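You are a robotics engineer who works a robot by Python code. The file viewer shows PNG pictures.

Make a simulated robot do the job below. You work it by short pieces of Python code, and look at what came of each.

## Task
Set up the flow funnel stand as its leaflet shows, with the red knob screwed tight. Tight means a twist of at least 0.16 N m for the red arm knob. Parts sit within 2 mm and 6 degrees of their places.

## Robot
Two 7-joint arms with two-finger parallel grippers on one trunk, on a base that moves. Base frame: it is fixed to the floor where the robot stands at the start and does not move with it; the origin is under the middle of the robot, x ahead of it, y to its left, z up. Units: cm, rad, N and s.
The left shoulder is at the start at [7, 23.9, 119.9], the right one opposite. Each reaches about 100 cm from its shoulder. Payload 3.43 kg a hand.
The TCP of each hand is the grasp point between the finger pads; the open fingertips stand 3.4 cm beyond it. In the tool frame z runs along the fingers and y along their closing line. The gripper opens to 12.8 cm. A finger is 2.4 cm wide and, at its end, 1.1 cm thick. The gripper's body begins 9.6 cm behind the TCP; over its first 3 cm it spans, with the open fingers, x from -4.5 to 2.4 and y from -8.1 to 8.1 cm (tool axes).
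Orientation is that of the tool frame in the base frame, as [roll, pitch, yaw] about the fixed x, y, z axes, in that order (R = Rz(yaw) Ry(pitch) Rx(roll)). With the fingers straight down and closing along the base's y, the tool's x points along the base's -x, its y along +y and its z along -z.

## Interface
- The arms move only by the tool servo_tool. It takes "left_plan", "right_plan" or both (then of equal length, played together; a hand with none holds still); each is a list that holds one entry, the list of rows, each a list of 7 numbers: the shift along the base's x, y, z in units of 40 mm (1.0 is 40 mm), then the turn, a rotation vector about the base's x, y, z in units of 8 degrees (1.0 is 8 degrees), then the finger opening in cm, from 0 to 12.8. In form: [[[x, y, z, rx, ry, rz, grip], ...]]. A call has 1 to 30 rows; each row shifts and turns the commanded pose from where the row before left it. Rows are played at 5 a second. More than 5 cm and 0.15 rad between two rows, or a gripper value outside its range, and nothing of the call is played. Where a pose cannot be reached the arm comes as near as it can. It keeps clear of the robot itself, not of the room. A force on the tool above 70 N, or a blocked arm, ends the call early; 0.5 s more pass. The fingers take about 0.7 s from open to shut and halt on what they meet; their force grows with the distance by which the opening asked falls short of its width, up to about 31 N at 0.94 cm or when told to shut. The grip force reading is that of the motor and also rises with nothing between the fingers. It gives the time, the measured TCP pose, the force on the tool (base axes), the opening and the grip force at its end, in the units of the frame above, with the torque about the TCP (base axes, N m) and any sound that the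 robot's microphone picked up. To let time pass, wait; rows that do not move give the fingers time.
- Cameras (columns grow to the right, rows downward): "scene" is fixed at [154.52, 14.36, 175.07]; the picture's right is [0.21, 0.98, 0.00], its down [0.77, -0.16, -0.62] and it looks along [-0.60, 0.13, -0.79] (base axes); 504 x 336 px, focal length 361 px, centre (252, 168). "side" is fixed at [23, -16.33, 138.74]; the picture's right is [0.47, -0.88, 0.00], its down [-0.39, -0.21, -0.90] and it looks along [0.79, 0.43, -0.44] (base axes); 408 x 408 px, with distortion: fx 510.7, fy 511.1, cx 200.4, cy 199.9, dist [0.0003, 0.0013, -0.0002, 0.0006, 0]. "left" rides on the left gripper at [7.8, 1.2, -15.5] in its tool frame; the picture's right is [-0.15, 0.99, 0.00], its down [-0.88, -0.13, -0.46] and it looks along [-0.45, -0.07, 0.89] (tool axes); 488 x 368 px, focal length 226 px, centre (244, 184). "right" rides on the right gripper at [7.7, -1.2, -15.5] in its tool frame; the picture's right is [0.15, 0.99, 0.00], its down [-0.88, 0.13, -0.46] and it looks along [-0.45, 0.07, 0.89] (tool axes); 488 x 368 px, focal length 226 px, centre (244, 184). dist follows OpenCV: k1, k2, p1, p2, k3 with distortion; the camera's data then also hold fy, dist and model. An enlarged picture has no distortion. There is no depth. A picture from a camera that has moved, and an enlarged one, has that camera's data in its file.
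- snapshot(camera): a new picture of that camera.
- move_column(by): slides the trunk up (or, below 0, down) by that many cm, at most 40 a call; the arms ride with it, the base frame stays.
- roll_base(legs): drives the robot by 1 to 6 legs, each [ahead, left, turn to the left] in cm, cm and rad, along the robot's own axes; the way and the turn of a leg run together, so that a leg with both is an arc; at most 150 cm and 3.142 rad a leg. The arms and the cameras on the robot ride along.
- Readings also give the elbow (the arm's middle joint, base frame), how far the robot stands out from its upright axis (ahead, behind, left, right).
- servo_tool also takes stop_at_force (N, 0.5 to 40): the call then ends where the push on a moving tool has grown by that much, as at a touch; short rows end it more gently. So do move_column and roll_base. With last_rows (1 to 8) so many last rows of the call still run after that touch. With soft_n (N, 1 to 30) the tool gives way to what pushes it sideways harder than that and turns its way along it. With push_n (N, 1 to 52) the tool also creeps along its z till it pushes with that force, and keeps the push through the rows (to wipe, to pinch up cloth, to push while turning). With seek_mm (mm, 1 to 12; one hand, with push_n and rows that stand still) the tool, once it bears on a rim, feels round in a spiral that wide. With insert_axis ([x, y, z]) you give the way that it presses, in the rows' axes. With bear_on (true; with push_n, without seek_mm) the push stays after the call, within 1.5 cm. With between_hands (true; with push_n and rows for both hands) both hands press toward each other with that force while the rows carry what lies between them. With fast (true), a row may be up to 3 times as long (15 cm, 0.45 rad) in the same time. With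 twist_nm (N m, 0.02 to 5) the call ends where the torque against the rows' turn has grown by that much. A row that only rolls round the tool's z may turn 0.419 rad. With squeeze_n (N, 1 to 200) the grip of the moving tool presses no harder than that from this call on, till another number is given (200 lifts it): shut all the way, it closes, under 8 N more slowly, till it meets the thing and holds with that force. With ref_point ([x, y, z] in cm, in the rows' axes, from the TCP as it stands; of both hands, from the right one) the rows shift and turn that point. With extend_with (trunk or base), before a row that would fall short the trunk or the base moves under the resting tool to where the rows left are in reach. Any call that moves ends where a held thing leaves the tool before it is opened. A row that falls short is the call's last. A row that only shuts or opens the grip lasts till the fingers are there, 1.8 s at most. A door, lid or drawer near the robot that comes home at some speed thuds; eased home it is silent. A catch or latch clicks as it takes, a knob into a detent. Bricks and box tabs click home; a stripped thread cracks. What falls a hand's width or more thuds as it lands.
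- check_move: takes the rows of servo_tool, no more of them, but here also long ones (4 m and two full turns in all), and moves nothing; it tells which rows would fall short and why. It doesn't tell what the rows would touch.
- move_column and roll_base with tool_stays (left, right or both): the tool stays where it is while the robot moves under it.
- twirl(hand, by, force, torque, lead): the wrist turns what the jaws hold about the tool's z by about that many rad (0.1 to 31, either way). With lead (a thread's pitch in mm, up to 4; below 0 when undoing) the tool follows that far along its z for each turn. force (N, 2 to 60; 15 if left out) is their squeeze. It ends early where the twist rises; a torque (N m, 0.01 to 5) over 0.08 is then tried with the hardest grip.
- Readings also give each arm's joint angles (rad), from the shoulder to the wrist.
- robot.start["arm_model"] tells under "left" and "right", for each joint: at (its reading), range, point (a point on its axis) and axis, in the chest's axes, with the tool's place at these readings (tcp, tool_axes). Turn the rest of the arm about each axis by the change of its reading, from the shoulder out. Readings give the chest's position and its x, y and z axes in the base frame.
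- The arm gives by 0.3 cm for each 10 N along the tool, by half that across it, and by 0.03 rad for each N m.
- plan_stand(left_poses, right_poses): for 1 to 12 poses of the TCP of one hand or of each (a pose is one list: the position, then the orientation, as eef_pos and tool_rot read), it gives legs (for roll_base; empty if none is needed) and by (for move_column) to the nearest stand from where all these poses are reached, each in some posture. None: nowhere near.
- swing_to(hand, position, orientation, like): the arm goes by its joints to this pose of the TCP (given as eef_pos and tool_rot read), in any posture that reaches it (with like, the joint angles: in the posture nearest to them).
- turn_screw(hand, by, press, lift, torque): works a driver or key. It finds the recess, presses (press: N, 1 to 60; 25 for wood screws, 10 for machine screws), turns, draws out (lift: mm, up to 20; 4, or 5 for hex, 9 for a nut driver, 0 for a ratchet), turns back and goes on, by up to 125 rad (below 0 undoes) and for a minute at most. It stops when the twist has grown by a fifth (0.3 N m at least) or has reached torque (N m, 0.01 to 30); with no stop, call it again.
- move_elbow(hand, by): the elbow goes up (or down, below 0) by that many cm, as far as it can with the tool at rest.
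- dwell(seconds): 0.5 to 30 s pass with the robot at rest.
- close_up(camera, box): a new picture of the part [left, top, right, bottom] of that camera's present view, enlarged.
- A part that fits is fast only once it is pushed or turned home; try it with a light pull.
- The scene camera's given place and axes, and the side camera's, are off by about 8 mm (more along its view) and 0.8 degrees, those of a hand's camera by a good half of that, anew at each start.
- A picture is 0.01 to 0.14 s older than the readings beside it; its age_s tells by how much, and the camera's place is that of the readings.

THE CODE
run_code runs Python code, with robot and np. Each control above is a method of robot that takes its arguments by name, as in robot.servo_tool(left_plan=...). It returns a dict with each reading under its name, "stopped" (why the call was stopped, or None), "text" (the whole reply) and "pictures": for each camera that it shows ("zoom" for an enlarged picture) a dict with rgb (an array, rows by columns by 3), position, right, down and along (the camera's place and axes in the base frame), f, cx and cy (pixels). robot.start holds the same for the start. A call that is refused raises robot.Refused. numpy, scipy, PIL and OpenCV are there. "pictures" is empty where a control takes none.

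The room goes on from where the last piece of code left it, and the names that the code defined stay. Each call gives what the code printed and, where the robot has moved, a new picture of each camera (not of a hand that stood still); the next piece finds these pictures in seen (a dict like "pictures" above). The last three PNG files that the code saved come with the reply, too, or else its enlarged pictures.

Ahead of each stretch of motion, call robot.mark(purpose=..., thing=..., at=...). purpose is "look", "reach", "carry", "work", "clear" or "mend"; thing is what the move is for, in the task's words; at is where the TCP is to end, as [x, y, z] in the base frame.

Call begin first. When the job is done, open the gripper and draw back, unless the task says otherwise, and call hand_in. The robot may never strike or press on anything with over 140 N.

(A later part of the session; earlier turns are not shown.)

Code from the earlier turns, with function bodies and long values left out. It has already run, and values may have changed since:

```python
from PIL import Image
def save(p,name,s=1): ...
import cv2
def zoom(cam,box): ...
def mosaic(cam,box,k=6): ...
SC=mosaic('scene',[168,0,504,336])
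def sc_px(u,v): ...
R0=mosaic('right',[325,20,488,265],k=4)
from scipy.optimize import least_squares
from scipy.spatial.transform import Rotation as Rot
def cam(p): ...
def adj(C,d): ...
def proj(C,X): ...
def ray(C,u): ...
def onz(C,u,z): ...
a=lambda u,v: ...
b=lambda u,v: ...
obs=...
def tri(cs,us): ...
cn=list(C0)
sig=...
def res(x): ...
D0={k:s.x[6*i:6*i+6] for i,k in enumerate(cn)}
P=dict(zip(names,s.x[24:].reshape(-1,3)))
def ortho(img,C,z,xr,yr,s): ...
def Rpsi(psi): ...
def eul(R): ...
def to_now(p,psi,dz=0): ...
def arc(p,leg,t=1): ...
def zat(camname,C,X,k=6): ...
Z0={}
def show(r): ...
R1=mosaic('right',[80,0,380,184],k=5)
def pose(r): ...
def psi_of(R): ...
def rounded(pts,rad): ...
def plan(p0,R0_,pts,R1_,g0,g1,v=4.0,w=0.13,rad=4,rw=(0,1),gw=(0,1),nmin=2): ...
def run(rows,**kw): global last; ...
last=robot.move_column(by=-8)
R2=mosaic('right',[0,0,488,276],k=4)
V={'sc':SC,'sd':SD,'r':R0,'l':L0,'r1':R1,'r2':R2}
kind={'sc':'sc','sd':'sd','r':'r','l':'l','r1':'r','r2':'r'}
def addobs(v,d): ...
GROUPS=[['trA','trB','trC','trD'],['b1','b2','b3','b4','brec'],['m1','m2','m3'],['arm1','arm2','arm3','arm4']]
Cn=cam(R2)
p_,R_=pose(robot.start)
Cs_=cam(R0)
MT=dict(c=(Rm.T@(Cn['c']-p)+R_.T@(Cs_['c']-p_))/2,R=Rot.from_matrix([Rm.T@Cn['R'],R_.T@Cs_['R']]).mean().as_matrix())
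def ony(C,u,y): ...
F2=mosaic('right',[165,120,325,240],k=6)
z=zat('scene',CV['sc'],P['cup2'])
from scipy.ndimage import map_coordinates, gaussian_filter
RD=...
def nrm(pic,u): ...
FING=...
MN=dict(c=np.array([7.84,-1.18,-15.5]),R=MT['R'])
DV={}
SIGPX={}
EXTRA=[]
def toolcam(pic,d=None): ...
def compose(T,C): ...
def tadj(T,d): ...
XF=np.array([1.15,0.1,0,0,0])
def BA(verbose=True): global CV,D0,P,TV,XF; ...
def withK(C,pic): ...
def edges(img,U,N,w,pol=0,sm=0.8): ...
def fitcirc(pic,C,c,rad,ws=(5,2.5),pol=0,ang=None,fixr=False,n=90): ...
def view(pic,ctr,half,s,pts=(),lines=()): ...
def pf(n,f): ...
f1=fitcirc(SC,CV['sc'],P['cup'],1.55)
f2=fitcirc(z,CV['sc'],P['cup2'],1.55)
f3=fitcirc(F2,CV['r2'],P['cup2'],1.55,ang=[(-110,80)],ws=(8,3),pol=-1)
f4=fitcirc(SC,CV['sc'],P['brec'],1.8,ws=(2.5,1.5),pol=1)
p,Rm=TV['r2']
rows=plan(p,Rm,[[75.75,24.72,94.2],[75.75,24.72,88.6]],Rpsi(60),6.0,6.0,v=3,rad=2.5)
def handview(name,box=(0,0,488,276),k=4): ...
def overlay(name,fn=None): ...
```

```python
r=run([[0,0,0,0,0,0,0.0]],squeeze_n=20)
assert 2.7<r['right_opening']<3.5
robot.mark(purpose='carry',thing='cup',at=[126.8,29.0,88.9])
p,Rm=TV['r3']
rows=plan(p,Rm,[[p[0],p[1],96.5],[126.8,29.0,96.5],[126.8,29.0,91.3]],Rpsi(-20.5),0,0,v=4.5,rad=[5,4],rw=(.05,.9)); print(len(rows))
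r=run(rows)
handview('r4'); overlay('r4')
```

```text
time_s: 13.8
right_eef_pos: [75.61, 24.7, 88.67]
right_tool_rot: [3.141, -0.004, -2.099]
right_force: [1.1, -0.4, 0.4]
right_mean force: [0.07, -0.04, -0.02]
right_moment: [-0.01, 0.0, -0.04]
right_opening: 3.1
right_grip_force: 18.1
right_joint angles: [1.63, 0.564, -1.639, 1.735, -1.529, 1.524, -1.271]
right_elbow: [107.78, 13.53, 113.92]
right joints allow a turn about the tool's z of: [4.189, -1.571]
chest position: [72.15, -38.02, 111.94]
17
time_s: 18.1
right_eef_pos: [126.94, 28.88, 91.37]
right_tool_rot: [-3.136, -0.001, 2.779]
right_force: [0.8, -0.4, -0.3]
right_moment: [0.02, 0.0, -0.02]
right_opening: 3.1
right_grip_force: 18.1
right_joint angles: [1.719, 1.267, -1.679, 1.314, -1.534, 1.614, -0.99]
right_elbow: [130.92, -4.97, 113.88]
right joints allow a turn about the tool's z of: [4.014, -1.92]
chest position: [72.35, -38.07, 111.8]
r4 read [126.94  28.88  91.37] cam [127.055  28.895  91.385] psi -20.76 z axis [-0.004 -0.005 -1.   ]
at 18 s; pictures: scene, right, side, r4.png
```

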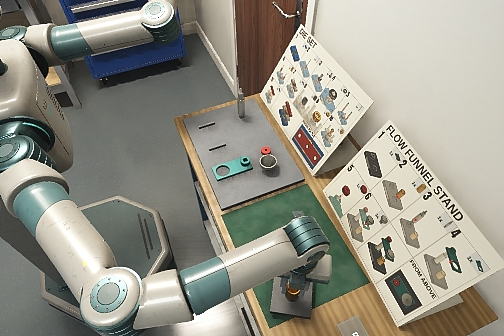

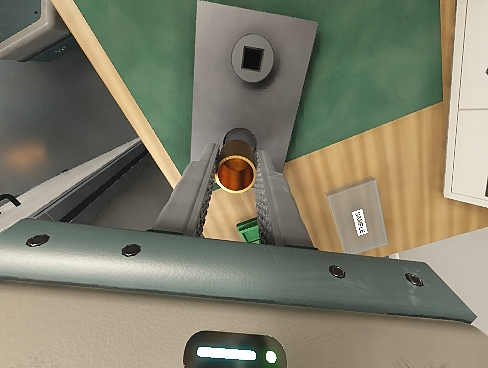

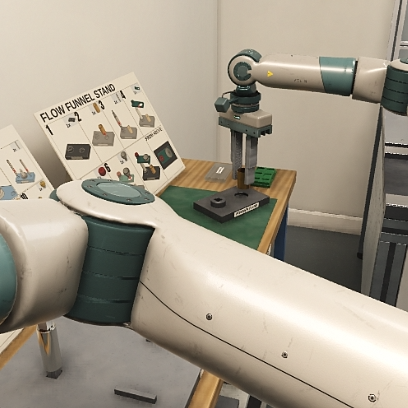

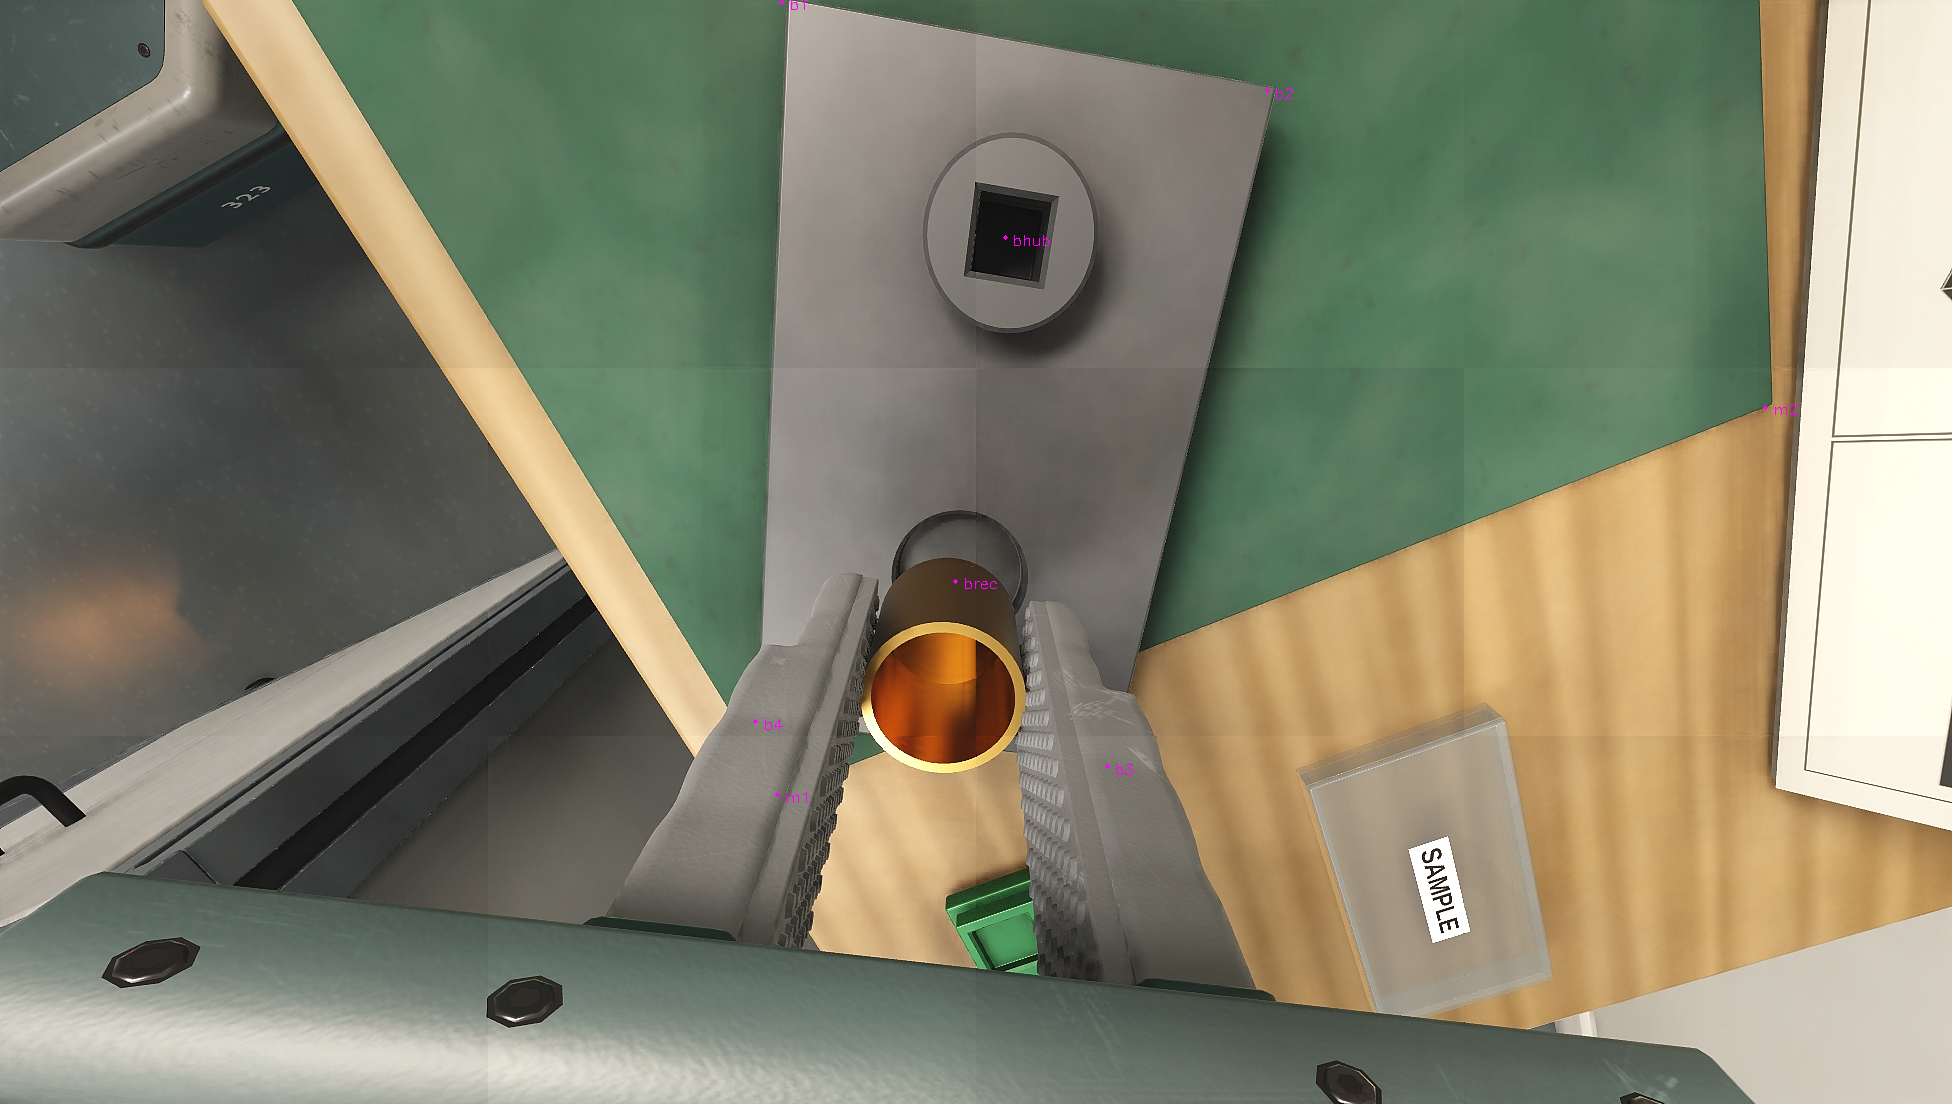

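```python
def fitpoly(pic,C,corners,ws=(5,2.5),pol=0,frac=(.12,.88),n=16,sides=None):
    """fit the sides of a level polygon; gives the refined corners (world at their z, and pixels)"""
    C=withK(C,pic); Q=np.array(corners,float); m=len(Q); z=Q[:,2].mean(); Q[:,2]=z
    for w in ws:
        Ls=[];Es=[]; cu=proj(C,Q.mean(0))
        for i in range(m):
            A,B=Q[i],Q[(i+1)%m]; fr=frac if sides is None else sides[i]
            t=np.linspace(*fr,n); U=proj(C,A+t[:,None]*(B-A)); d=proj(C,B)-proj(C,A); N=np.array([d[1],-d[0]])/np.linalg.norm(d); N*=np.sign(N@(U[0]-cu))
            E,ok=edges(pic['rgb'],U,np.tile(N,(n,1)),w,pol if np.isscalar(pol) else pol[i]); W=np.array([onz(C,u,z)[:2] for u in E[ok]]); Es.append(E[ok])
            dd=(B-A)[:2]/np.linalg.norm(B-A); nn=np.array([-dd[1],dd[0]]); mid=W.mean(0)
            a_,b_=(W-mid)@dd,(W-mid)@nn; s=least_squares(lambda x:x[0]+x[1]*a_-b_,[np.median(b_),0],loss='cauchy',f_scale=.01).x
            n2=nn-s[1]*dd; Ls.append((n2,n2@(mid+s[0]*nn)))
        for i in range(m): Q[i,:2]=np.linalg.solve([Ls[i-1][0],Ls[i][0]],[Ls[i-1][1],Ls[i][1]])
    d=np.roll(Q,-1,0)-Q; ang=np.degrees(np.arctan2(d[:,1],d[:,0]))
    return dict(Q=Q,c=Q.mean(0),U=proj(C,Q),u=proj(C,Q.mean(0)),E=np.vstack(Es),ang=(ang+45)%90-45,len=np.linalg.norm(d,axis=1))
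def square(c,h,yaw,h2=None):
    R=Rot.from_euler('z',yaw,degrees=True).as_matrix(); h2=h2 or h
    return np.array([np.array(c)+R@[sx*h,sy*h2,0] for sx,sy in((1,1),(-1,1),(-1,-1),(1,-1))])
def setobs(n,v,pic,u,sg=.4):
    x=nrm(pic,u); obs.setdefault(n,{})[v]=(x[0]*V[v]['f']+V[v]['cx'],x[1]*V[v]['f']+V[v]['cy']); SIGPX[n,v]=sg
addobs('r3',dict(arm1=(422,321),arm2=(245,473),arm4=(808,777),cup2=(944,701)))
addobs('r4',dict(b1=(790,2),b2=(1274,88),bhub=(1010,237),m2=(1772,404)))
for n in('b1','b2','b3','b4','arm1','arm2','arm3','arm4','trA','trB','trC','trD','tab'):
    for v in obs[n]: SIGPX[n,v]=1.5
BA(False)
ims=[]
for v,pic in(('sc',Z0['sc','bhub']),('sd',Z0['sd','bhub']),('r4',V['r4'])):
    if v!='sd':
        f=fitpoly(pic,CV[v],square(P['bhub'],.83,-20.5),ws=(2.5,1.5),pol=1); print(v,f['c'],f['ang'],f['len'])
        for i in range(4): setobs('sq%d'%i,v,pic,f['U'][i])
        setobs('bhub',v,pic,f['u']); ims.append(view(pic,f['u'],(60,60),3,[f['E']]))
for v,pic,ang in(('sc',Z0['sc','brec'],None),('sd',Z0['sd','brec'],None),('r4',V['r4'],[(60,250)])):
    f=fitcirc(pic,CV[v],P['brec'],1.76,ws=(2.5,1.5),pol=1,ang=ang); pf(v,f); ims.append(view(pic,f['u'],(75,75),2.4,[f['E']]))
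    if v!='sd': setobs('brec',v,pic,f['u'])
im2=[]
for v,pic,ang in(('sc',z,None),('r2',F2,[(-110,80)]),('r3',V['r3'],None)):
    f=fitcirc(pic,CV[v],P['cup2'],1.4,ws=(3,1.5),pol=1,ang=ang); pf(v,f); setobs('cup2',v,pic,f['u'])
for v,pic in(('sc',Z0['sc','cup']),('sd',Z0['sd','cup']),('r',R0)):
    f=fitcirc(pic,CV[v],P['cup'],1.4,ws=(3,1.5),pol=1); pf(v,f); setobs('cup',v,pic,f['u'])
for v,pic in(('sc',Z0['sc','hub']),('sd',Z0['sd','hub']),('r',R0),('r1',R1),('r2',F2)):
    f=fitpoly(pic,CV[v],square(P['hub'],.74,11.3),ws=(3,1.5),pol=1); print(v,f['c'],f['ang'],f['len']); setobs('hub',v,pic,f['u']); im2.append(view(pic,f['u'],(60,60),3,[f['E']]))
for v,pic in(('sc',Z0['sc','knob']),('sd',Z0['sd','knob']),('r',R0),('r1',R1)):
    f=fitcirc(pic,CV[v],P['knob'],.39,ws=(3,1.5),pol=1,n=36); pf(v,f); setobs('knob',v,pic,f['u'])
GROUPS.append(['sq0','sq1','sq2','sq3','bhub'])
BA()
Image.fromarray(np.vstack([np.hstack(ims),np.hstack(im2)])).save('v.png')
zs=zat('scene',CV['sc'],P['brec']+[0,0,3]); zd=zat('side',CV['sd'],P['brec']+[0,0,3]); zr=zat('right',CV['r4'],P['brec']+[0,0,4])
Image.fromarray(np.hstack([view(q,(q['rgb'].shape[1]/2,q['rgb'].shape[0]/2),(140,168),2) for q in(zs,zd,zr)])).save('w.png')
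```

```text
cost 38.4 n 169 mount [0.505 0.578 0.637 0.34  0.618 0.262] sd [0.032 0.042 0.094 0.188 0.142 0.122] [ 1.182  0.074  0.005 -0.001 -0.016]
r2 true-read [ 0.069 -0.018  0.047 -0.255  0.795 -0.227] true-cam [-0.077  0.068  0.034] [-0.314  0.303  0.815]
r3 true-read [ 0.028 -0.101 -0.013  0.827  0.259 -1.289] true-cam [0.03  0.021 0.003] [-0.594 -0.507  0.895]
r4 true-read [ 0.057 -0.013  0.003 -0.586  0.953 -0.192] true-cam [-0.056 -0.008 -0.01 ] [-0.014 -0.391 -0.555]
sc [119.568  31.843  85.462] [-20.134 -20.469 -20.588 -20.661] [1.683 1.686 1.678 1.699]
r4 [119.596  31.816  85.462] [-20.617 -20.64  -20.631 -20.582] [1.701 1.702 1.703 1.702]
sc [126.804  29.132  84.104] r 1.743 mad 0.001 n 90
sd [126.907  29.219  84.104] r 1.747 mad 0.004 n 59
r4 [126.798  29.098  84.104] r 1.745 mad 0.001 n 48
sc [75.638 24.709 87.888] r 1.379 mad 0.001 n 90
r2 [75.743 24.806 87.888] r 1.393 mad 0.001 n 48
r3 [75.756 24.773 87.888] r 1.397 mad 0.000 n 80
sc [76.805 17.798 87.933] r 1.381 mad 0.001 n 90
sd [76.821 17.895 87.933] r 1.391 mad 0.000 n 90
r [76.86  17.827 87.933] r 1.387 mad 0.001 n 90
sc [83.22  25.754 86.153] [11.312 11.3   11.471 11.306] [1.43  1.437 1.431 1.433]
sd [83.196 25.819 86.153] [11.216 11.304 11.337 11.37 ] [1.454 1.449 1.456 1.446]
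r [83.242 25.756 86.153] [11.171  9.587 11.019 11.27 ] [1.417 1.438 1.459 1.441]
r1 [83.227 25.771 86.153] [11.143 10.883 11.336 11.296] [1.451 1.455 1.461 1.45 ]
r2 [83.237 25.804 86.153] [11.067 11.287 11.019 11.41 ] [1.448 1.446 1.451 1.447]
sc [79.828 33.325 85.24 ] r 0.422 mad 0.000 n 36
sd [79.861 33.386 85.24 ] r 0.430 mad 0.000 n 36
r [79.899 33.349 85.24 ] r 0.424 mad 0.000 n 36
r1 [79.866 33.353 85.24 ] r 0.431 mad 0.001 n 36
cost 44.5 n 180 mount [0.505 0.573 0.616 0.307 0.621 0.258] sd [0.03  0.041 0.094 0.181 0.132 0.12 ] [ 1.184  0.079 -0.003 -0.003 -0.016]
r true-read [ 0.026 -0.021 -0.014 -0.237  1.034  0.38 ] true-cam [-0.098  0.042 -0.022] [ 0.219  1.223 -0.662]
r1 true-read [-0.096 -0.068 -0.016  0.61   0.857  0.943] true-cam [ 0.082  0.099 -0.015] [ 2.18  -0.523  1.243]
r2 true-read [ 0.072 -0.028  0.041 -0.532  0.947 -0.479] true-cam [-0.068  0.069  0.032] [-0.591  0.456  0.563]
r3 true-read [ 0.029 -0.111 -0.003  0.769  0.202 -1.388] true-cam [0.035 0.018 0.014] [-0.652 -0.563  0.796]
r4 true-read [ 0.061 -0.003  0.005 -0.633  0.7    0.129] true-cam [-0.05  -0.004 -0.011] [-0.061 -0.643 -0.234]
trA [57.796  7.708 83.458] {'sc': 0.7, 'l': 0.6, 'r': 0.9}
trB [52.303 35.094 83.465] {'sc': 0.4, 'l': 1.3, 'r1': 2.0, 'r2': 1.1}
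trC [92.5   43.072 83.471] {'sc': 1.2, 'sd': 0.3, 'r': 0.4, 'l': 1.5, 'r1': 0.3}
trD [97.945 15.712 83.459] {'sc': 0.8, 'sd': 0.8, 'r': 1.3, 'r2': 0.2}
knob [79.855 33.347 85.281] {'sc': 0.2, 'sd': 0.2, 'r': 0.3, 'l': 0.4, 'r1': 0.1}
fun [85.955 32.581 86.949] {'sc': 1.5, 'sd': 1.0, 'r': 2.1, 'l': 0.4, 'r1': 1.6}
cup [76.823 17.824 87.975] {'sc': 0.3, 'sd': 0.1, 'r': 0.1}
hub [83.223 25.778 86.173] {'sc': 0.2, 'sd': 0.4, 'r': 0.1, 'l': 0.3, 'r1': 0.1, 'r2': 0.3}
arm1 [82.709 14.903 84.499] {'sc': 0.8, 'sd': 2.0, 'r2': 1.4, 'r3': 0.5}
arm2 [87.904 15.939 84.499] {'sc': 1.5, 'sd': 1.2, 'l': 0.8, 'r2': 1.0, 'r3': 0.4}
arm3 [85.518 27.825 84.498] {'sc': 0.8, 'l': 1.7, 'r1': 0.4}
arm4 [80.325 26.832 84.508] {'sc': 0.7, 'sd': 3.0, 'r': 0.6, 'l': 2.5, 'r1': 1.0, 'r2': 0.5, 'r3': 0.7}
post [61.234 28.687 96.39 ] {'sc': 0.9, 'sd': 0.9, 'r1': 1.3, 'r2': 1.2}
b1 [114.643  28.409  84.088] {'sc': 0.4, 'sd': 1.6, 'r4': 0.7}
b2 [118.09   37.678  84.094] {'sc': 0.4, 'sd': 0.8, 'r4': 0.3}
b3 [133.039  32.113  84.09 ] {'sc': 0.4, 'sd': 0.6}
b4 [129.57   22.833  84.099] {'sc': 0.6, 'sd': 0.7}
bhub [119.592  31.825  85.51 ] {'sc': 0.1, 'sd': 0.9, 'r4': 0.1}
brec [126.804  29.111  84.108] {'sc': 0.2, 'sd': 1.2, 'r4': 0.1}
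m1 [132.982  21.971  82.101] {'sc': 0.1, 'sd': 0.3}
m2 [127.334  50.306  82.099] {'sc': 1.0, 'sd': 0.4, 'r4': 0.3}
m3 [99.197 15.239 82.086] {'sc': 0.5, 'sd': 0.4, 'r2': 0.3}
tab [55.006  4.498 81.911] {'sc': 0.7, 'l': 1.2, 'r': 1.1}
lf1 [77.08  45.473 86.425] {'sc': 0.3, 'sd': 0.4, 'r1': 0.5}
lf2 [82.258 46.507 86.442] {'sc': 0.5, 'sd': 0.4, 'l': 1.0}
lf3 [87.434 47.501 86.455] {'sc': 0.3, 'sd': 0.4, 'r': 0.7}
cup2 [75.733 24.713 88.015] {'sc': 0.1, 'r2': 0.0, 'r3': 0.0}
sq0 [120.686  32.321  85.525] {'sc': 0.1, 'r4': 0.1}
sq1 [119.097  32.916  85.516] {'sc': 0.2, 'r4': 0.1}
sq2 [118.5    31.329  85.513] {'sc': 0.1, 'r4': 0.1}
sq3 [120.089  30.731  85.528] {'sc': 0.2, 'r4': 0.1}
at 18 s; pictures: v.png, w.png
```

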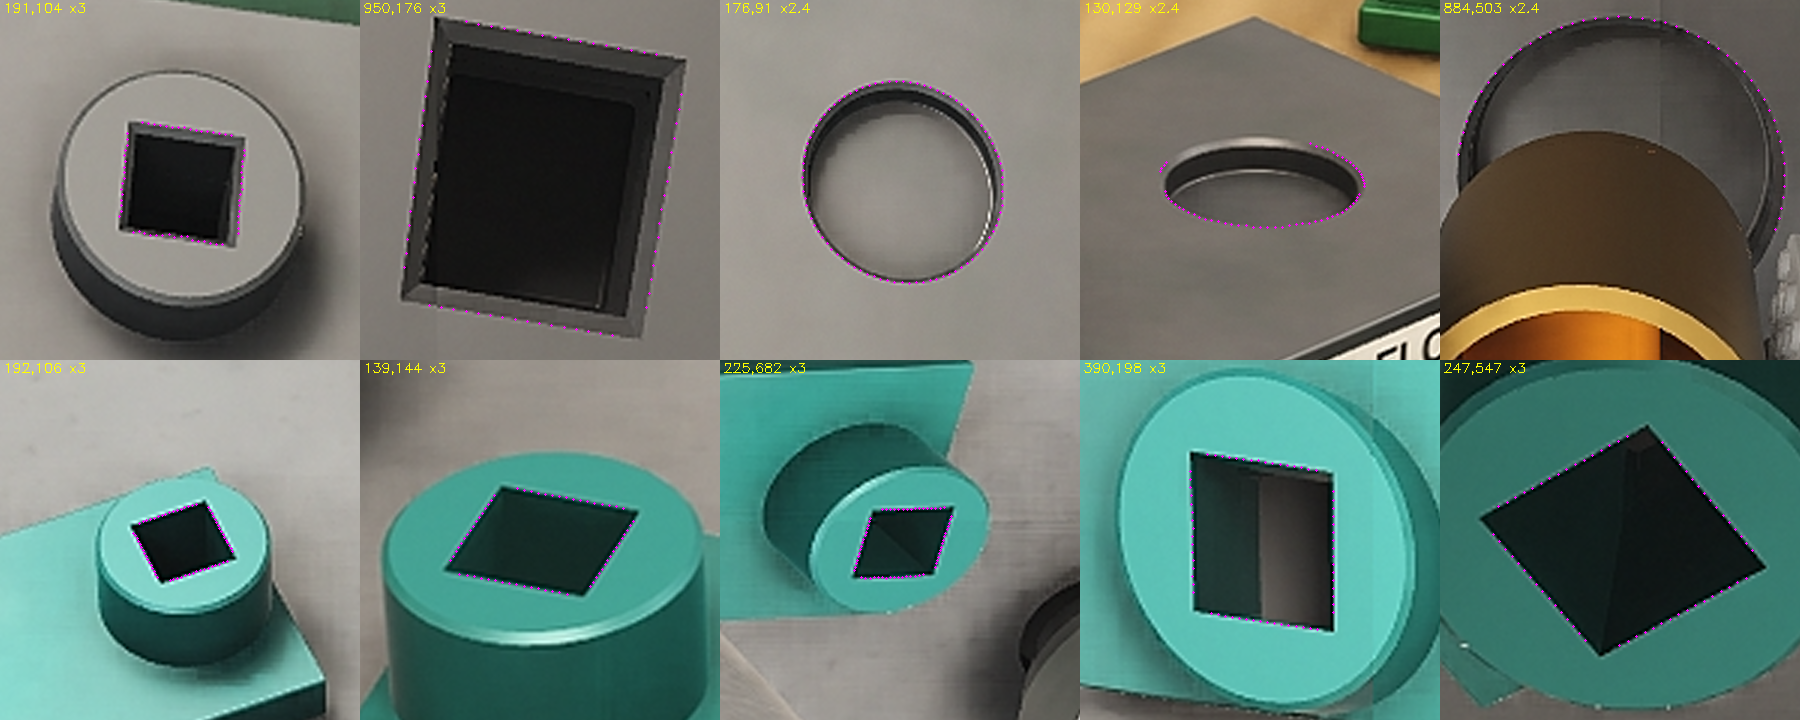

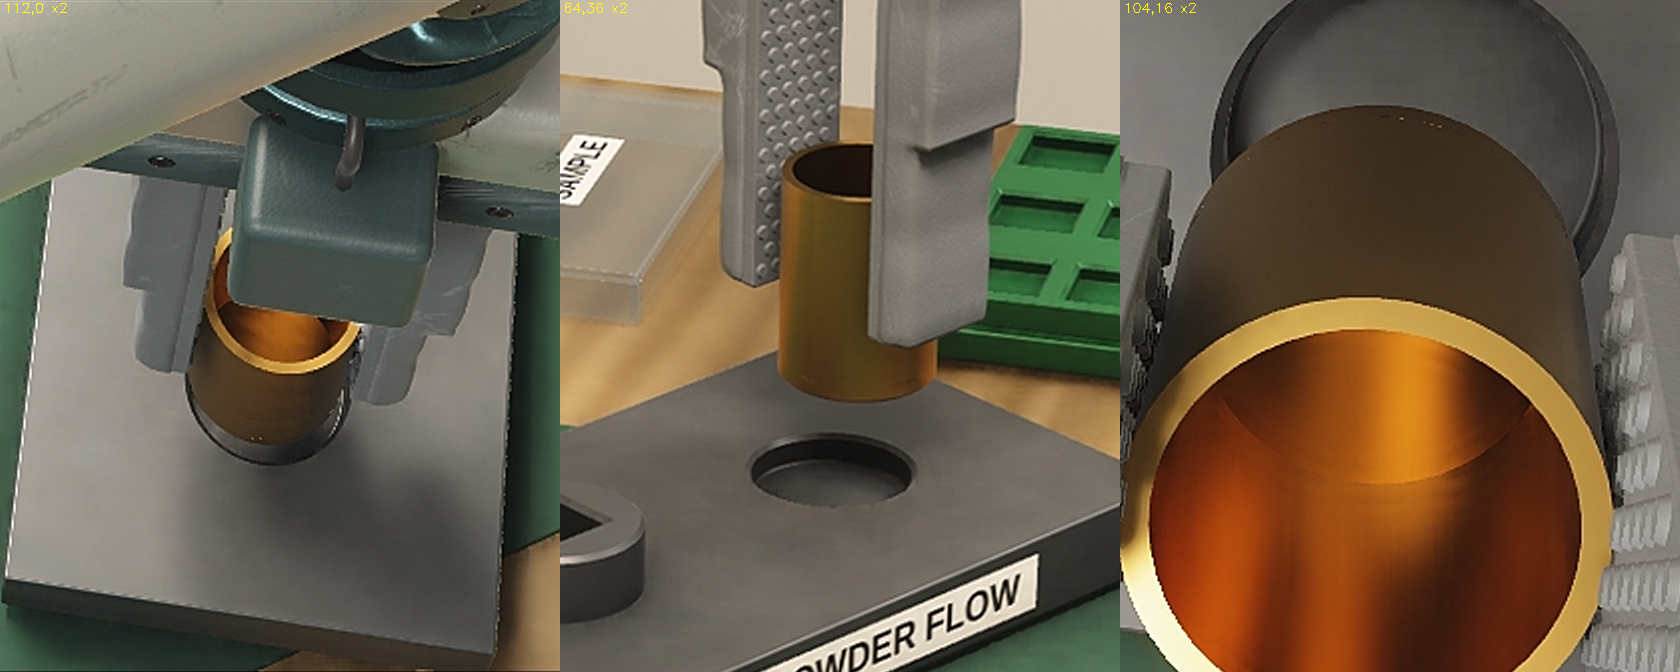

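```python
Ct=toolcam(zr)
T3=TV['r3']; c_t=T3[1].T@(P['cup2']-T3[0]); print('before grip',c_t)
ft=fitcirc(zr,Ct,c_t,1.4,ws=(6,2),pol=1); pf('top',ft)
fb=fitcirc(zr,Ct,c_t+[0,0,4.45],1.6,ws=(6,2),pol=1,ang=[(-75,60)],fixr=True); pf('bot',fb)
T=TV['r4']; top=T[0]+T[1]@ft['c']; bot=T[0]+T[1]@fb['c']; print('top',top,'bot',bot,'recess',P['brec'])
g=fitcirc(zd,CV['sd'],bot,1.6,ws=(4,2),ang=[(120,290)],fixr=True); pf('side bot',g)
g2=fitcirc(zd,CV['sd'],top,1.4,ws=(3,2),ang=[(20,190)],pol=1,fixr=True); pf('side top',g2)
h=fitcirc(zs,CV['sc'],top,1.4,ws=(3,2),ang=[(-130,30)],pol=1,fixr=True); pf('scene top',h)
h2=fitcirc(zs,CV['sc'],bot,1.6,ws=(3,2),ang=[(-80,40)],fixr=True); pf('scene bot',h2)
print(tri([withK(CV['r4'],zr),withK(CV['sd'],zd),withK(CV['sc'],zs)],[ft['u'],g2['u'],h['u']]))
print(T[0],Rot.from_matrix(Rpsi(-20.5)@T[1].T).as_rotvec())
```

```text
before grip [-0.185  0.008  0.672]
top [-0.171 -0.003  0.672] r 1.391 mad 0.000 n 75
bot [-0.22  -0.005  5.122] r 1.600 mad 0.001 n 30
top [127.157  28.81   90.702] bot [127.186  28.766  86.252] recess [126.804  29.111  84.108]
side bot [127.351  28.873  86.252] r 1.600 mad 0.020 n 41
side top [127.178  28.846  90.702] r 1.400 mad 0.000 n 41
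scene top [127.198  28.802  90.702] r 1.400 mad 0.000 n 40
scene bot [127.152  28.79   86.252] r 1.600 mad 0.003 n 29
[127.175  28.819  90.694]
[127.001  28.877  91.375] [ 0.006 -0.004  0.005]
at 18 s; pictures: none, as the robot has not moved
```

```python
def row(d,rv=(0,0,0),g=0.0): return [*map(float,np.array(d,float)/4),*map(float,np.degrees(np.array(rv,float))/8),float(g)]
rv=Rot.from_matrix(Rpsi(-20.5)@T[1].T).as_rotvec()
rows=[row([-.25,.20,-.4],rv*.7),row([-.11,.09,-.45],rv*.3)]+[row([0,0,-.45])]*2+[row([0,0,-.25])]*2+[row([0,0,-.15])]*4
r=run(rows,stop_at_force=3)
def quick(name,X,s=2,half=(140,168),box=(183,0,305,184),k=4):
    handview(name,box,k)
    zs=zat('scene',CV['sc'],X); zd=zat('side',CV['sd'],X); zr=zat('right',CV[name],X)
    Image.fromarray(np.hstack([view(q,(q['rgb'].shape[1]/2,q['rgb'].shape[0]/2),half,s) for q in(zs,zd,zr)])).save('w.png')
    return zs,zd,zr
zs,zd,zr=quick('r5',P['brec']+[0,0,1.5])
```

```text
time_s: 20.4
right_eef_pos: [126.56, 29.23, 89.01]
right_tool_rot: [-3.141, 0.009, 2.787]
right_force: [2.3, -0.9, -1.9]
right_moment: [-0.04, -0.09, 0.03]
right_opening: 3.1
right_grip_force: 18.6
right_joint angles: [1.676, 1.26, -1.686, 1.323, -1.546, 1.564, -0.981]
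right_elbow: [131.03, -4.67, 113.32]
right joints allow a turn about the tool's z of: [3.84, -1.92]
chest position: [72.36, -38.09, 111.8]
stopped in row 9 (right hand): the force on the tool changed by as much as was asked; the commanded pose now lies on the row's line, as far along as the tool got
r5 read [126.56  29.23  89.01] cam [126.615  29.227  89.086] psi -20.30 z axis [ 0.009 -0.003 -1.   ]
at 20 s; pictures: scene, right, side, w.png
```

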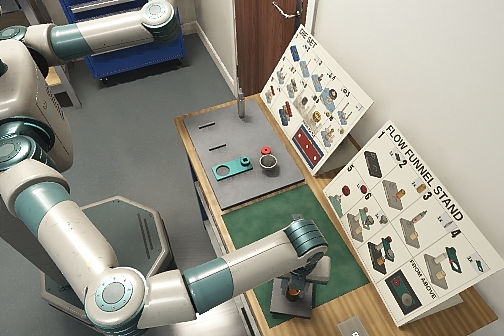

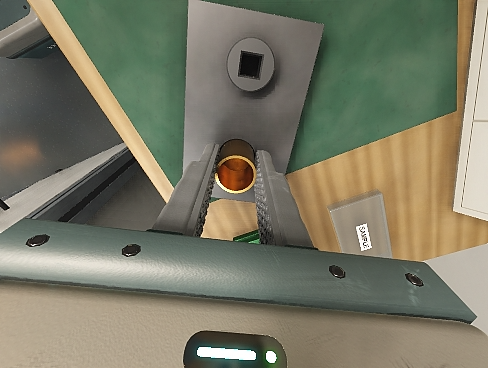

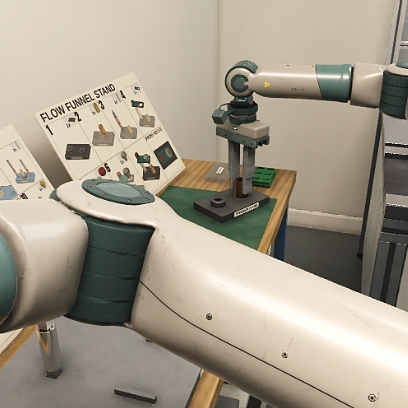

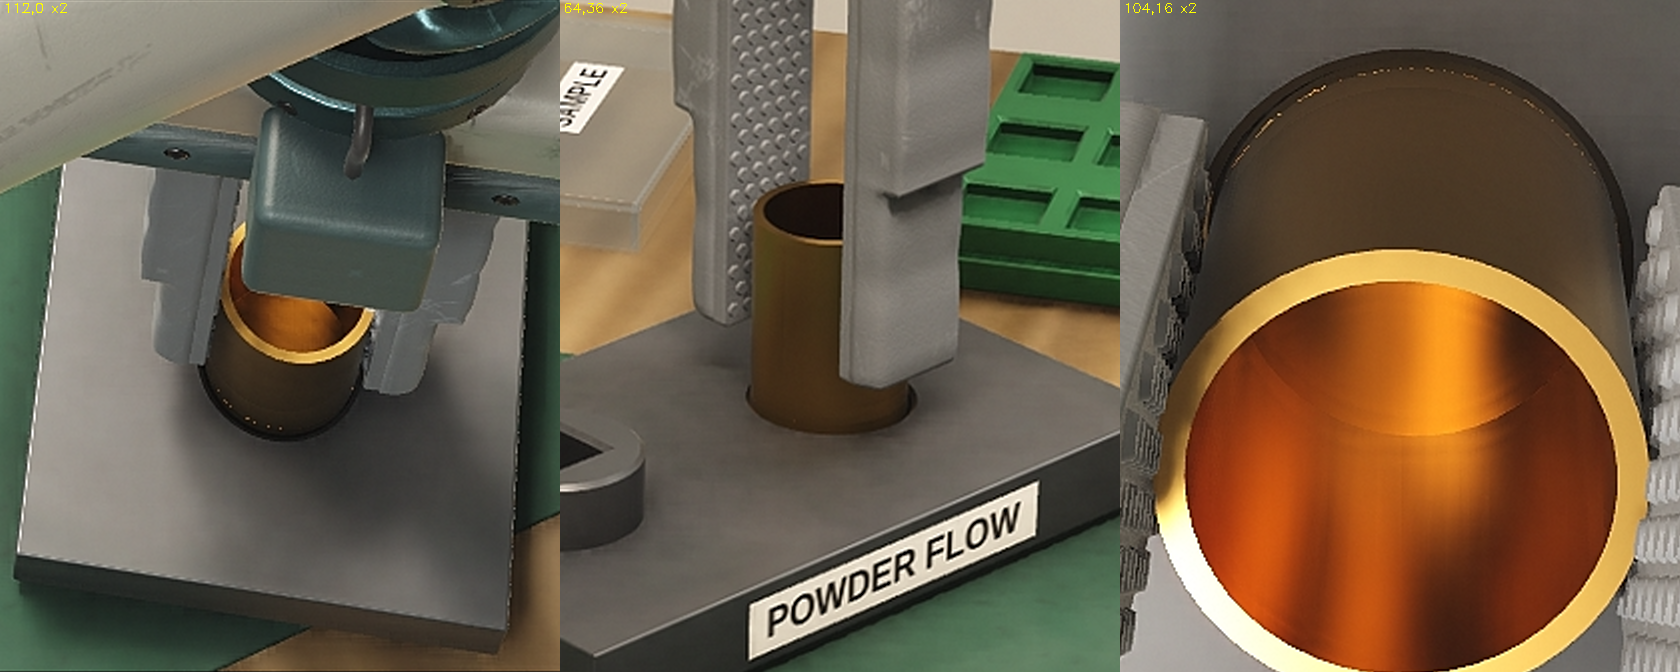

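```python
e=np.array([126.8,29.11,88.35])
g2=fitcirc(zd,CV['sd'],e,1.4,ws=(5,2),ang=[(20,190)],pol=1,fixr=True); h=fitcirc(zs,CV['sc'],e,1.4,ws=(4,2),ang=[(-130,30)],pol=1,fixr=True)
print('top',tri([withK(CV['sd'],zd),withK(CV['sc'],zs)],[g2['u'],h['u']]))
for dz in(.4,.5,.6):
    f=fitcirc(Z0['sd','brec'],CV['sd'],P['brec']-[0,0,dz],1.63,ws=(3,1.5),ang=[(-25,75)],pol=-1,fixr=True); pf(dz,f)
def locbase(v,pic=None):
    pic=pic or V[v]
    f=fitpoly(pic,CV[v],square(P['bhub'],.85,-20.6),ws=(9,),pol=1)
    f=fitpoly(pic,CV[v],square(f['c'],.85,-20.6),ws=(3,1.5),pol=1); print(v,f['c'],f['ang'],f['len'])
    for i in range(4): setobs('sq%d'%i,v,pic,f['U'][i])
locbase('r5'); BA(['bhub'])
Image.fromarray(np.hstack([view(Z0['sd','postT'],(204,204),(110,200),2.5),view(Z0['sd','postB'],(204,204),(110,200),2.5),view(Z0['sc','postT'],(252,200),(55,125),4)])).save('v.png')
Image.fromarray(np.hstack([view(R2,(1820,890),(130,110),3),view(R1,(1100,620),(55,55),6)])).save('w.png')
```

```text
top [126.729  29.198  88.329]
0.4 [126.654  29.106  83.708] r 1.630 mad 0.005 n 25
0.5 [126.845  29.185  83.608] r 1.630 mad 0.010 n 25
0.6 [127.04   29.278  83.508] r 1.630 mad 0.010 n 21
code17:11: RuntimeWarning: Mean of empty slice.
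  dd=(B-A)[:2]/np.linalg.norm(B-A); nn=np.array([-dd[1],dd[0]]); mid=W.mean(0)
numpy/_core/_methods.py:144: RuntimeWarning: invalid value encountered in scalar divide
  ret = ret.dtype.type(ret / rcount)
Traceback (most recent call last):
  File "code20", line 12, in <module>
    locbase('r5'); BA(['bhub'])
    ~~~~~~~^^^^^^
  File "code20", line 10, in locbase
    f=fitpoly(pic,CV[v],square(f['c'],.85,-20.6),ws=(3,1.5),pol=1); print(v,f['c'],f['ang'],f['len'])
  File "code17", line 12, in fitpoly
    a_,b_=(W-mid)@dd,(W-mid)@nn; s=least_squares(lambda x:x[0]+x[1]*a_-b_,[np.median(b_),0],loss='cauchy',f_scale=.01).x
          ~~~~~~~^~~
ValueError: matmul: Input operand 1 has a mismatch in its core dimension 0, with gufunc signature (n?,k),(k,m?)->(n?,m?) (size 2 is different from 0)
at 20 s; pictures: none, as the robot has not moved
```

```python
def locbase(v,pic=None):
    pic=pic or V[v]
    f=fitcirc(pic,CV[v],P['bhub']-[0,0,.1],1.8,ws=(10,4,2),pol=1); c=f['c']+[0,0,.1]
    f=fitpoly(pic,CV[v],square(c,.85,-20.6),ws=(2.5,1.5),pol=1); print(v,f['c'],f['ang'],f['len'])
    for i in range(4): setobs('sq%d'%i,v,pic,f['U'][i])
locbase('r5'); BA(['bhub'])
Image.fromarray(np.hstack([view(Z0['sd','postT'],(204,204),(110,200),2.5),view(Z0['sd','postB'],(204,204),(110,200),2.5),view(Z0['sc','postT'],(252,200),(55,125),4)])).save('v.png')
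Image.fromarray(np.hstack([view(R2,(1820,890),(130,110),3),view(R1,(1100,620),(55,55),6)])).save('w.png')
```

```text
r5 [119.645  31.817  85.51 ] [-20.667 -20.597 -20.673 -20.614] [1.7   1.699 1.699 1.7  ]
cost 45.3 n 194 mount [0.507 0.571 0.615 0.3   0.612 0.262] sd [0.03  0.04  0.092 0.179 0.13  0.116] [ 1.184  0.08  -0.012  0.002 -0.028]
r3 true-read [ 0.032 -0.115 -0.008  0.825  0.19  -1.384] true-cam [0.038 0.024 0.02 ] [-0.596 -0.575  0.8  ]
r4 true-read [ 0.079 -0.007  0.002 -0.648  0.518  0.068] true-cam [-0.024 -0.007 -0.002] [-0.076 -0.825 -0.296]
r5 true-read [-0.003  0.002  0.025  0.889 -0.122  0.432] true-cam [-0.043  0.005 -0.036] [-0.797  0.75  -0.226]
bhub [119.612  31.822  85.501] {'sc': 0.1, 'sd': 0.9, 'r4': 0.1}
at 20 s; pictures: v.png, w.png
```

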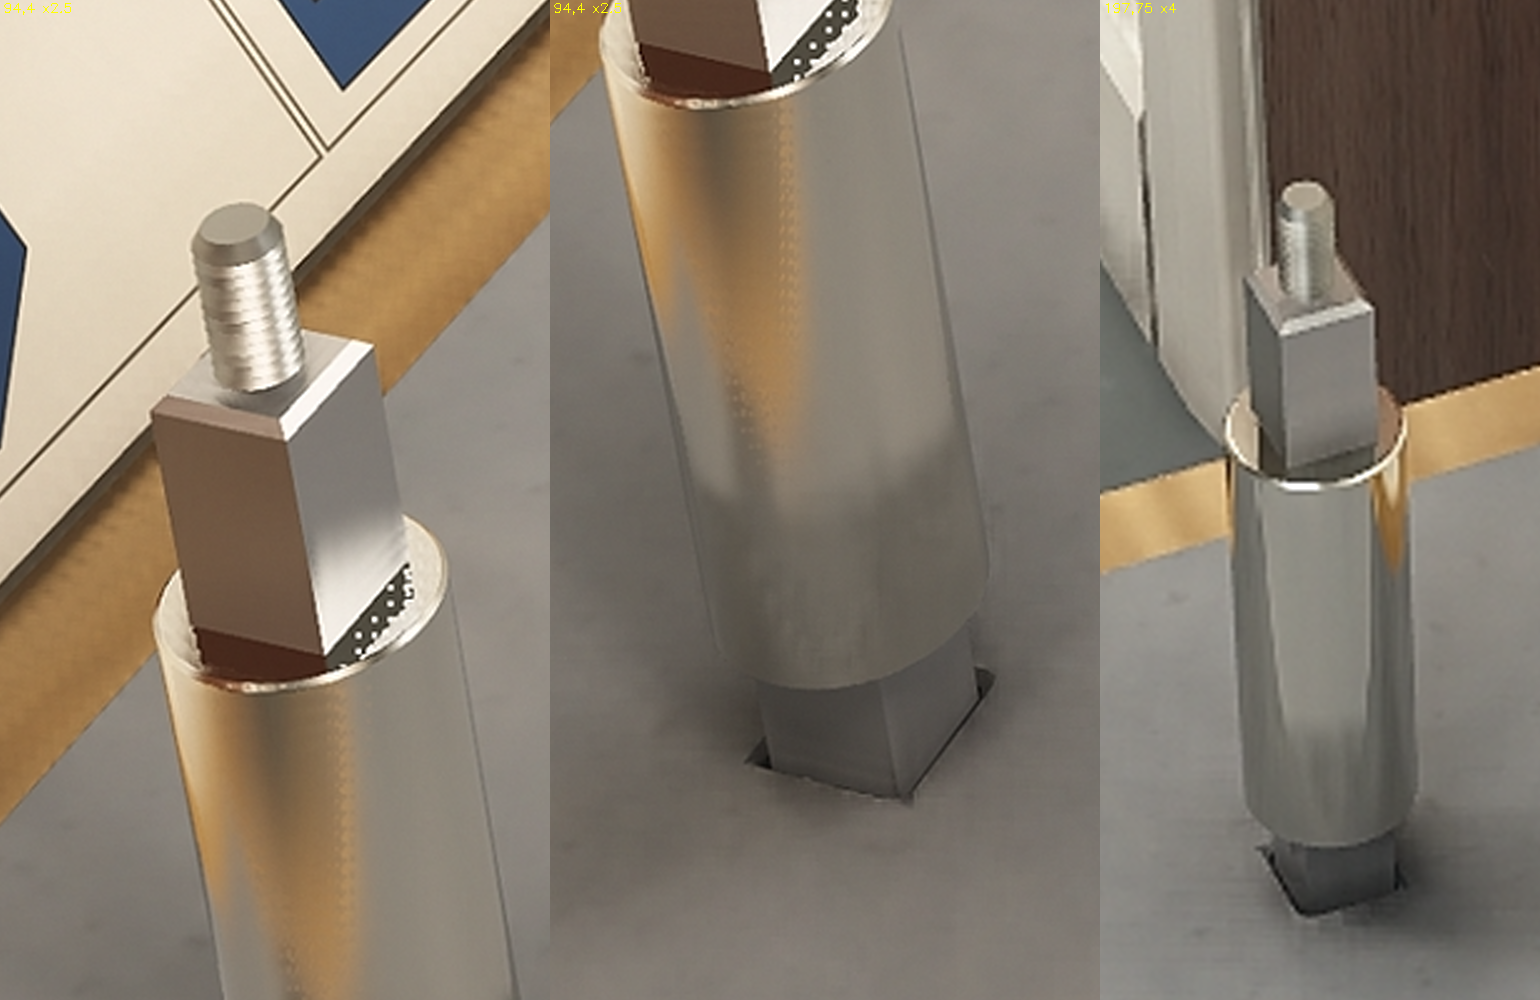

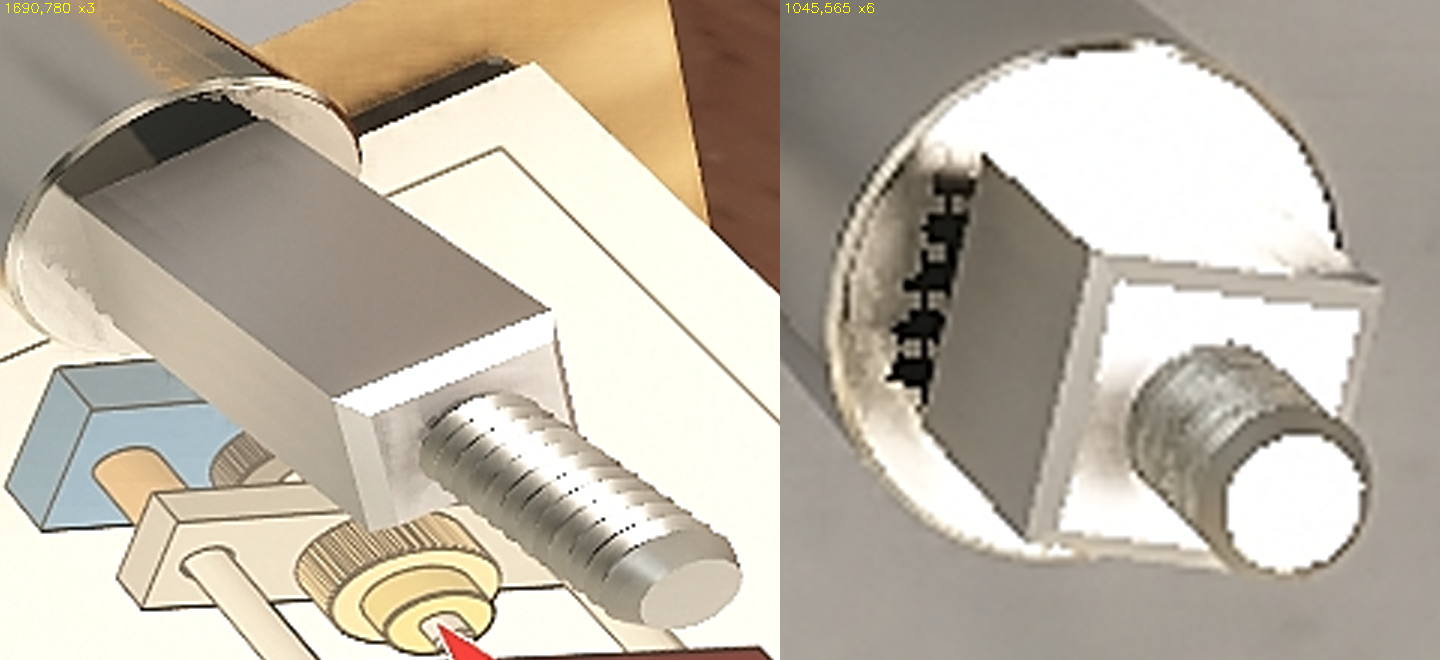

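```python
fs={'sd':(Z0['sd','postT'],lambda u,v:(94+u/2.5,4+v/2.5)),'sc':(Z0['sc','postT'],lambda u,v:(197+(u-1100)/4,75+v/4)),'r2':(R2,lambda u,v:(1690+u/3,780+v/3)),'r1':(R1,lambda u,v:(1045+(u-780)/6,565+v/6))}
for n,d in {'post':dict(sd=(238,226),sc=(1303,196),r2=(690,591),r1=(1295,503)),
 'pmm':dict(sd=(283,440),r2=(551,309),r1=(1380,281),sc=(1246,278)),'ppm':dict(sd=(374,349),r2=(333,399),r1=(1089,247),sc=(1283,336)),
 'ppp':dict(r2=(368,530),r1=(1028,540),sc=(1374,310)),'qmm':dict(sd=(326,656),r2=(265,118)),'qpm':dict(sd=(408,560),r2=(73,199),r1=(985,155),sc=(1288,468))}.items():
    for v,u in d.items(): setobs(n,v,fs[v][0],fs[v][1](*u),.6)
BA(['post','pmm','ppm','ppp','qmm','qpm'])
for A,B in(('pmm','ppm'),('ppm','ppp'),('qmm','qpm')):
    d=P[B]-P[A]; print(A,B,np.linalg.norm(d),np.degrees(np.arctan2(d[1],d[0])))
print('centre',(P['pmm']+P['ppp'])/2)
for zz in(84.7,84.9,85.1):
    pf(zz,fitcirc(Z0['sd','postB'],CV['sd'],[61.23,28.69,zz],1.25,ws=(5,2),ang=[(180,280)],fixr=True))
    pf(zz,fitcirc(V['r3'],CV['r3'],[61.23,28.69,zz],1.25,ws=(5,2),ang=[(-90,10)],fixr=True))
```

```text
cost 52.3 n 213 mount [0.512 0.545 0.604 0.169 0.593 0.235] sd [0.029 0.038 0.092 0.163 0.126 0.113] [ 1.185  0.082 -0.017  0.002 -0.028]
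r3 true-read [ 0.024 -0.114 -0.002  0.825  0.063 -1.185] true-cam [0.033 0.028 0.027] [-0.596 -0.702  0.999]
r4 true-read [ 0.077 -0.005  0.001 -0.575  0.53   0.041] true-cam [-0.022 -0.007 -0.003] [-0.003 -0.813 -0.322]
r5 true-read [-0.003  0.004  0.025  0.888 -0.145  0.423] true-cam [-0.039  0.005 -0.037] [-0.798  0.726 -0.235]
post [61.242 28.699 96.429] {'sc': 0.2, 'sd': 0.7, 'r1': 0.9, 'r2': 0.0}
pmm [60.697 27.906 94.711] {'sd': 1.4, 'r2': 0.5, 'r1': 1.1, 'sc': 0.6}
ppm [62.066 28.174 94.698] {'sd': 0.7, 'r2': 0.5, 'r1': 0.5, 'sc': 0.5}
ppp [61.794 29.534 94.708] {'r2': 0.3, 'r1': 0.6, 'sc': 0.2}
qmm [60.702 27.894 92.281] {'sd': 0.2, 'r2': 0.2}
qpm [62.057 28.189 92.253] {'sd': 0.3, 'r2': 0.5, 'r1': 0.7, 'sc': 0.5}
pmm ppm 1.395723503176398 11.083734260645304
ppm ppp 1.3868024186451267 101.30620914503281
qmm qpm 1.386930162537949 12.253959198528458
centre [61.245 28.72  94.709]
84.7 [61.191 28.564 84.7  ] r 1.250 mad 0.011 n 3
84.7 [61.254 28.697 84.7  ] r 1.250 mad 0.012 n 12
84.9 [61.492 28.608 84.9  ] r 1.250 mad 0.003 n 3
84.9 [61.133 28.744 84.9  ] r 1.250 mad 0.012 n 15
85.1 [61.315 28.813 85.1  ] r 1.250 mad 0.000 n 25
85.1 [61.242 28.745 85.1  ] r 1.250 mad 0.006 n 25
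at 20 s; pictures: none, as the robot has not moved
```

```python
r=run([row([.08,-.06,-.12]),row([0,0,-.08])])
robot.mark(purpose='clear',thing='cup',at=[126.65,29.17,88.8])
r=run([row([0,0,0],g=4.8)])
def est(r=None):
    r=r or last; p,Rm=pose(r)
    pic=r['pictures'].get('right') if r.get('pictures') else None
    if pic is None: pic=robot.snapshot(camera='right')['pictures']['right']
    C=cam(pic); Rr=Rot.from_matrix([C['R']@MN['R'].T,Rm]).mean().as_matrix()
    return (p+C['c']-Rr@(MN['c']+XF[2:]))/2,Rr
robot.mark(purpose='reach',thing='post',at=[61.245,28.71,96.0])
p,Rm=est()
rows=plan(p,Rm,[[p[0],p[1],98.5],[61.245,28.71,104],[61.245,28.71,100.8]],Rpsi(11.3),4.8,4.0,v=4.5,rad=[5.5,3],rw=(.12,.9),gw=(.4,.45)); print(len(rows))
r=run(rows)
handview('r6'); overlay('r6')
zs=zat('scene',CV['sc'],P['brec']+[0,0,2]); zd=zat('side',CV['sd'],P['brec']+[0,0,2])
e=np.array([126.81,29.11,88.15])
g2=fitcirc(zd,CV['sd'],e,1.4,ws=(5,2),pol=1); h=fitcirc(zs,CV['sc'],e,1.4,ws=(4,2),pol=1)
print('cup top',tri([withK(CV['sd'],zd),withK(CV['sc'],zs)],[g2['u'],h['u']]),P['brec'])
Image.fromarray(np.hstack([view(q,(q['rgb'].shape[1]/2,q['rgb'].shape[0]/2),(140,168),1.5) for q in(zs,zd)])).save('w.png')
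```

```text
time_s: 21.2
right_eef_pos: [126.66, 29.35, 88.98]
right_tool_rot: [3.141, 0.008, 2.79]
right_force: [0.6, -1.2, -1.1]
right_moment: [-0.08, 0.02, -0.01]
right_opening: 3.1
right_grip_force: 18.1
right_joint angles: [1.672, 1.26, -1.684, 1.321, -1.545, 1.56, -0.984]
right_elbow: [131.0, -4.77, 113.0]
right joints allow a turn about the tool's z of: [3.84, -1.92]
chest position: [72.35, -38.09, 111.8]
time_s: 22.3
right_eef_pos: [126.66, 29.34, 88.95]
right_tool_rot: [-3.141, 0.008, 2.79]
right_force: [0.7, -1.2, -1.0]
right_mean force: [-0.2, -0.32, -0.13]
right_moment: [0.0, 0.01, -0.01]
right_opening: 4.78
right_grip_force: 0.1
right_joint angles: [1.67, 1.26, -1.684, 1.321, -1.545, 1.56, -0.984]
right_elbow: [131.0, -4.77, 113.0]
right joints allow a turn about the tool's z of: [3.84, -1.92]
chest position: [72.34, -38.08, 111.8]
20
time_s: 27.6
right_eef_pos: [61.11, 28.57, 100.54]
right_tool_rot: [3.14, -0.004, -2.95]
right_force: [0.3, 0.3, -0.8]
right_moment: [-0.01, 0.0, 0.0]
right_opening: 4.08
right_grip_force: 0.0
right_joint angles: [1.777, 0.194, -1.569, 1.265, -1.395, 1.663, -0.508]
right_elbow: [92.46, 14.62, 120.44]
right joints allow a turn about the tool's z of: [3.84, -2.443]
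chest position: [72.01, -37.97, 111.76]
r6 read [ 61.11  28.57 100.54] cam [ 61.133  28.57  100.462] psi 11.02 z axis [-0.005  0.002 -1.   ]
cup top [126.89   29.124  87.943] [126.828  29.107  84.093]
at 28 s; pictures: scene, right, side, r6.png, w.png
```

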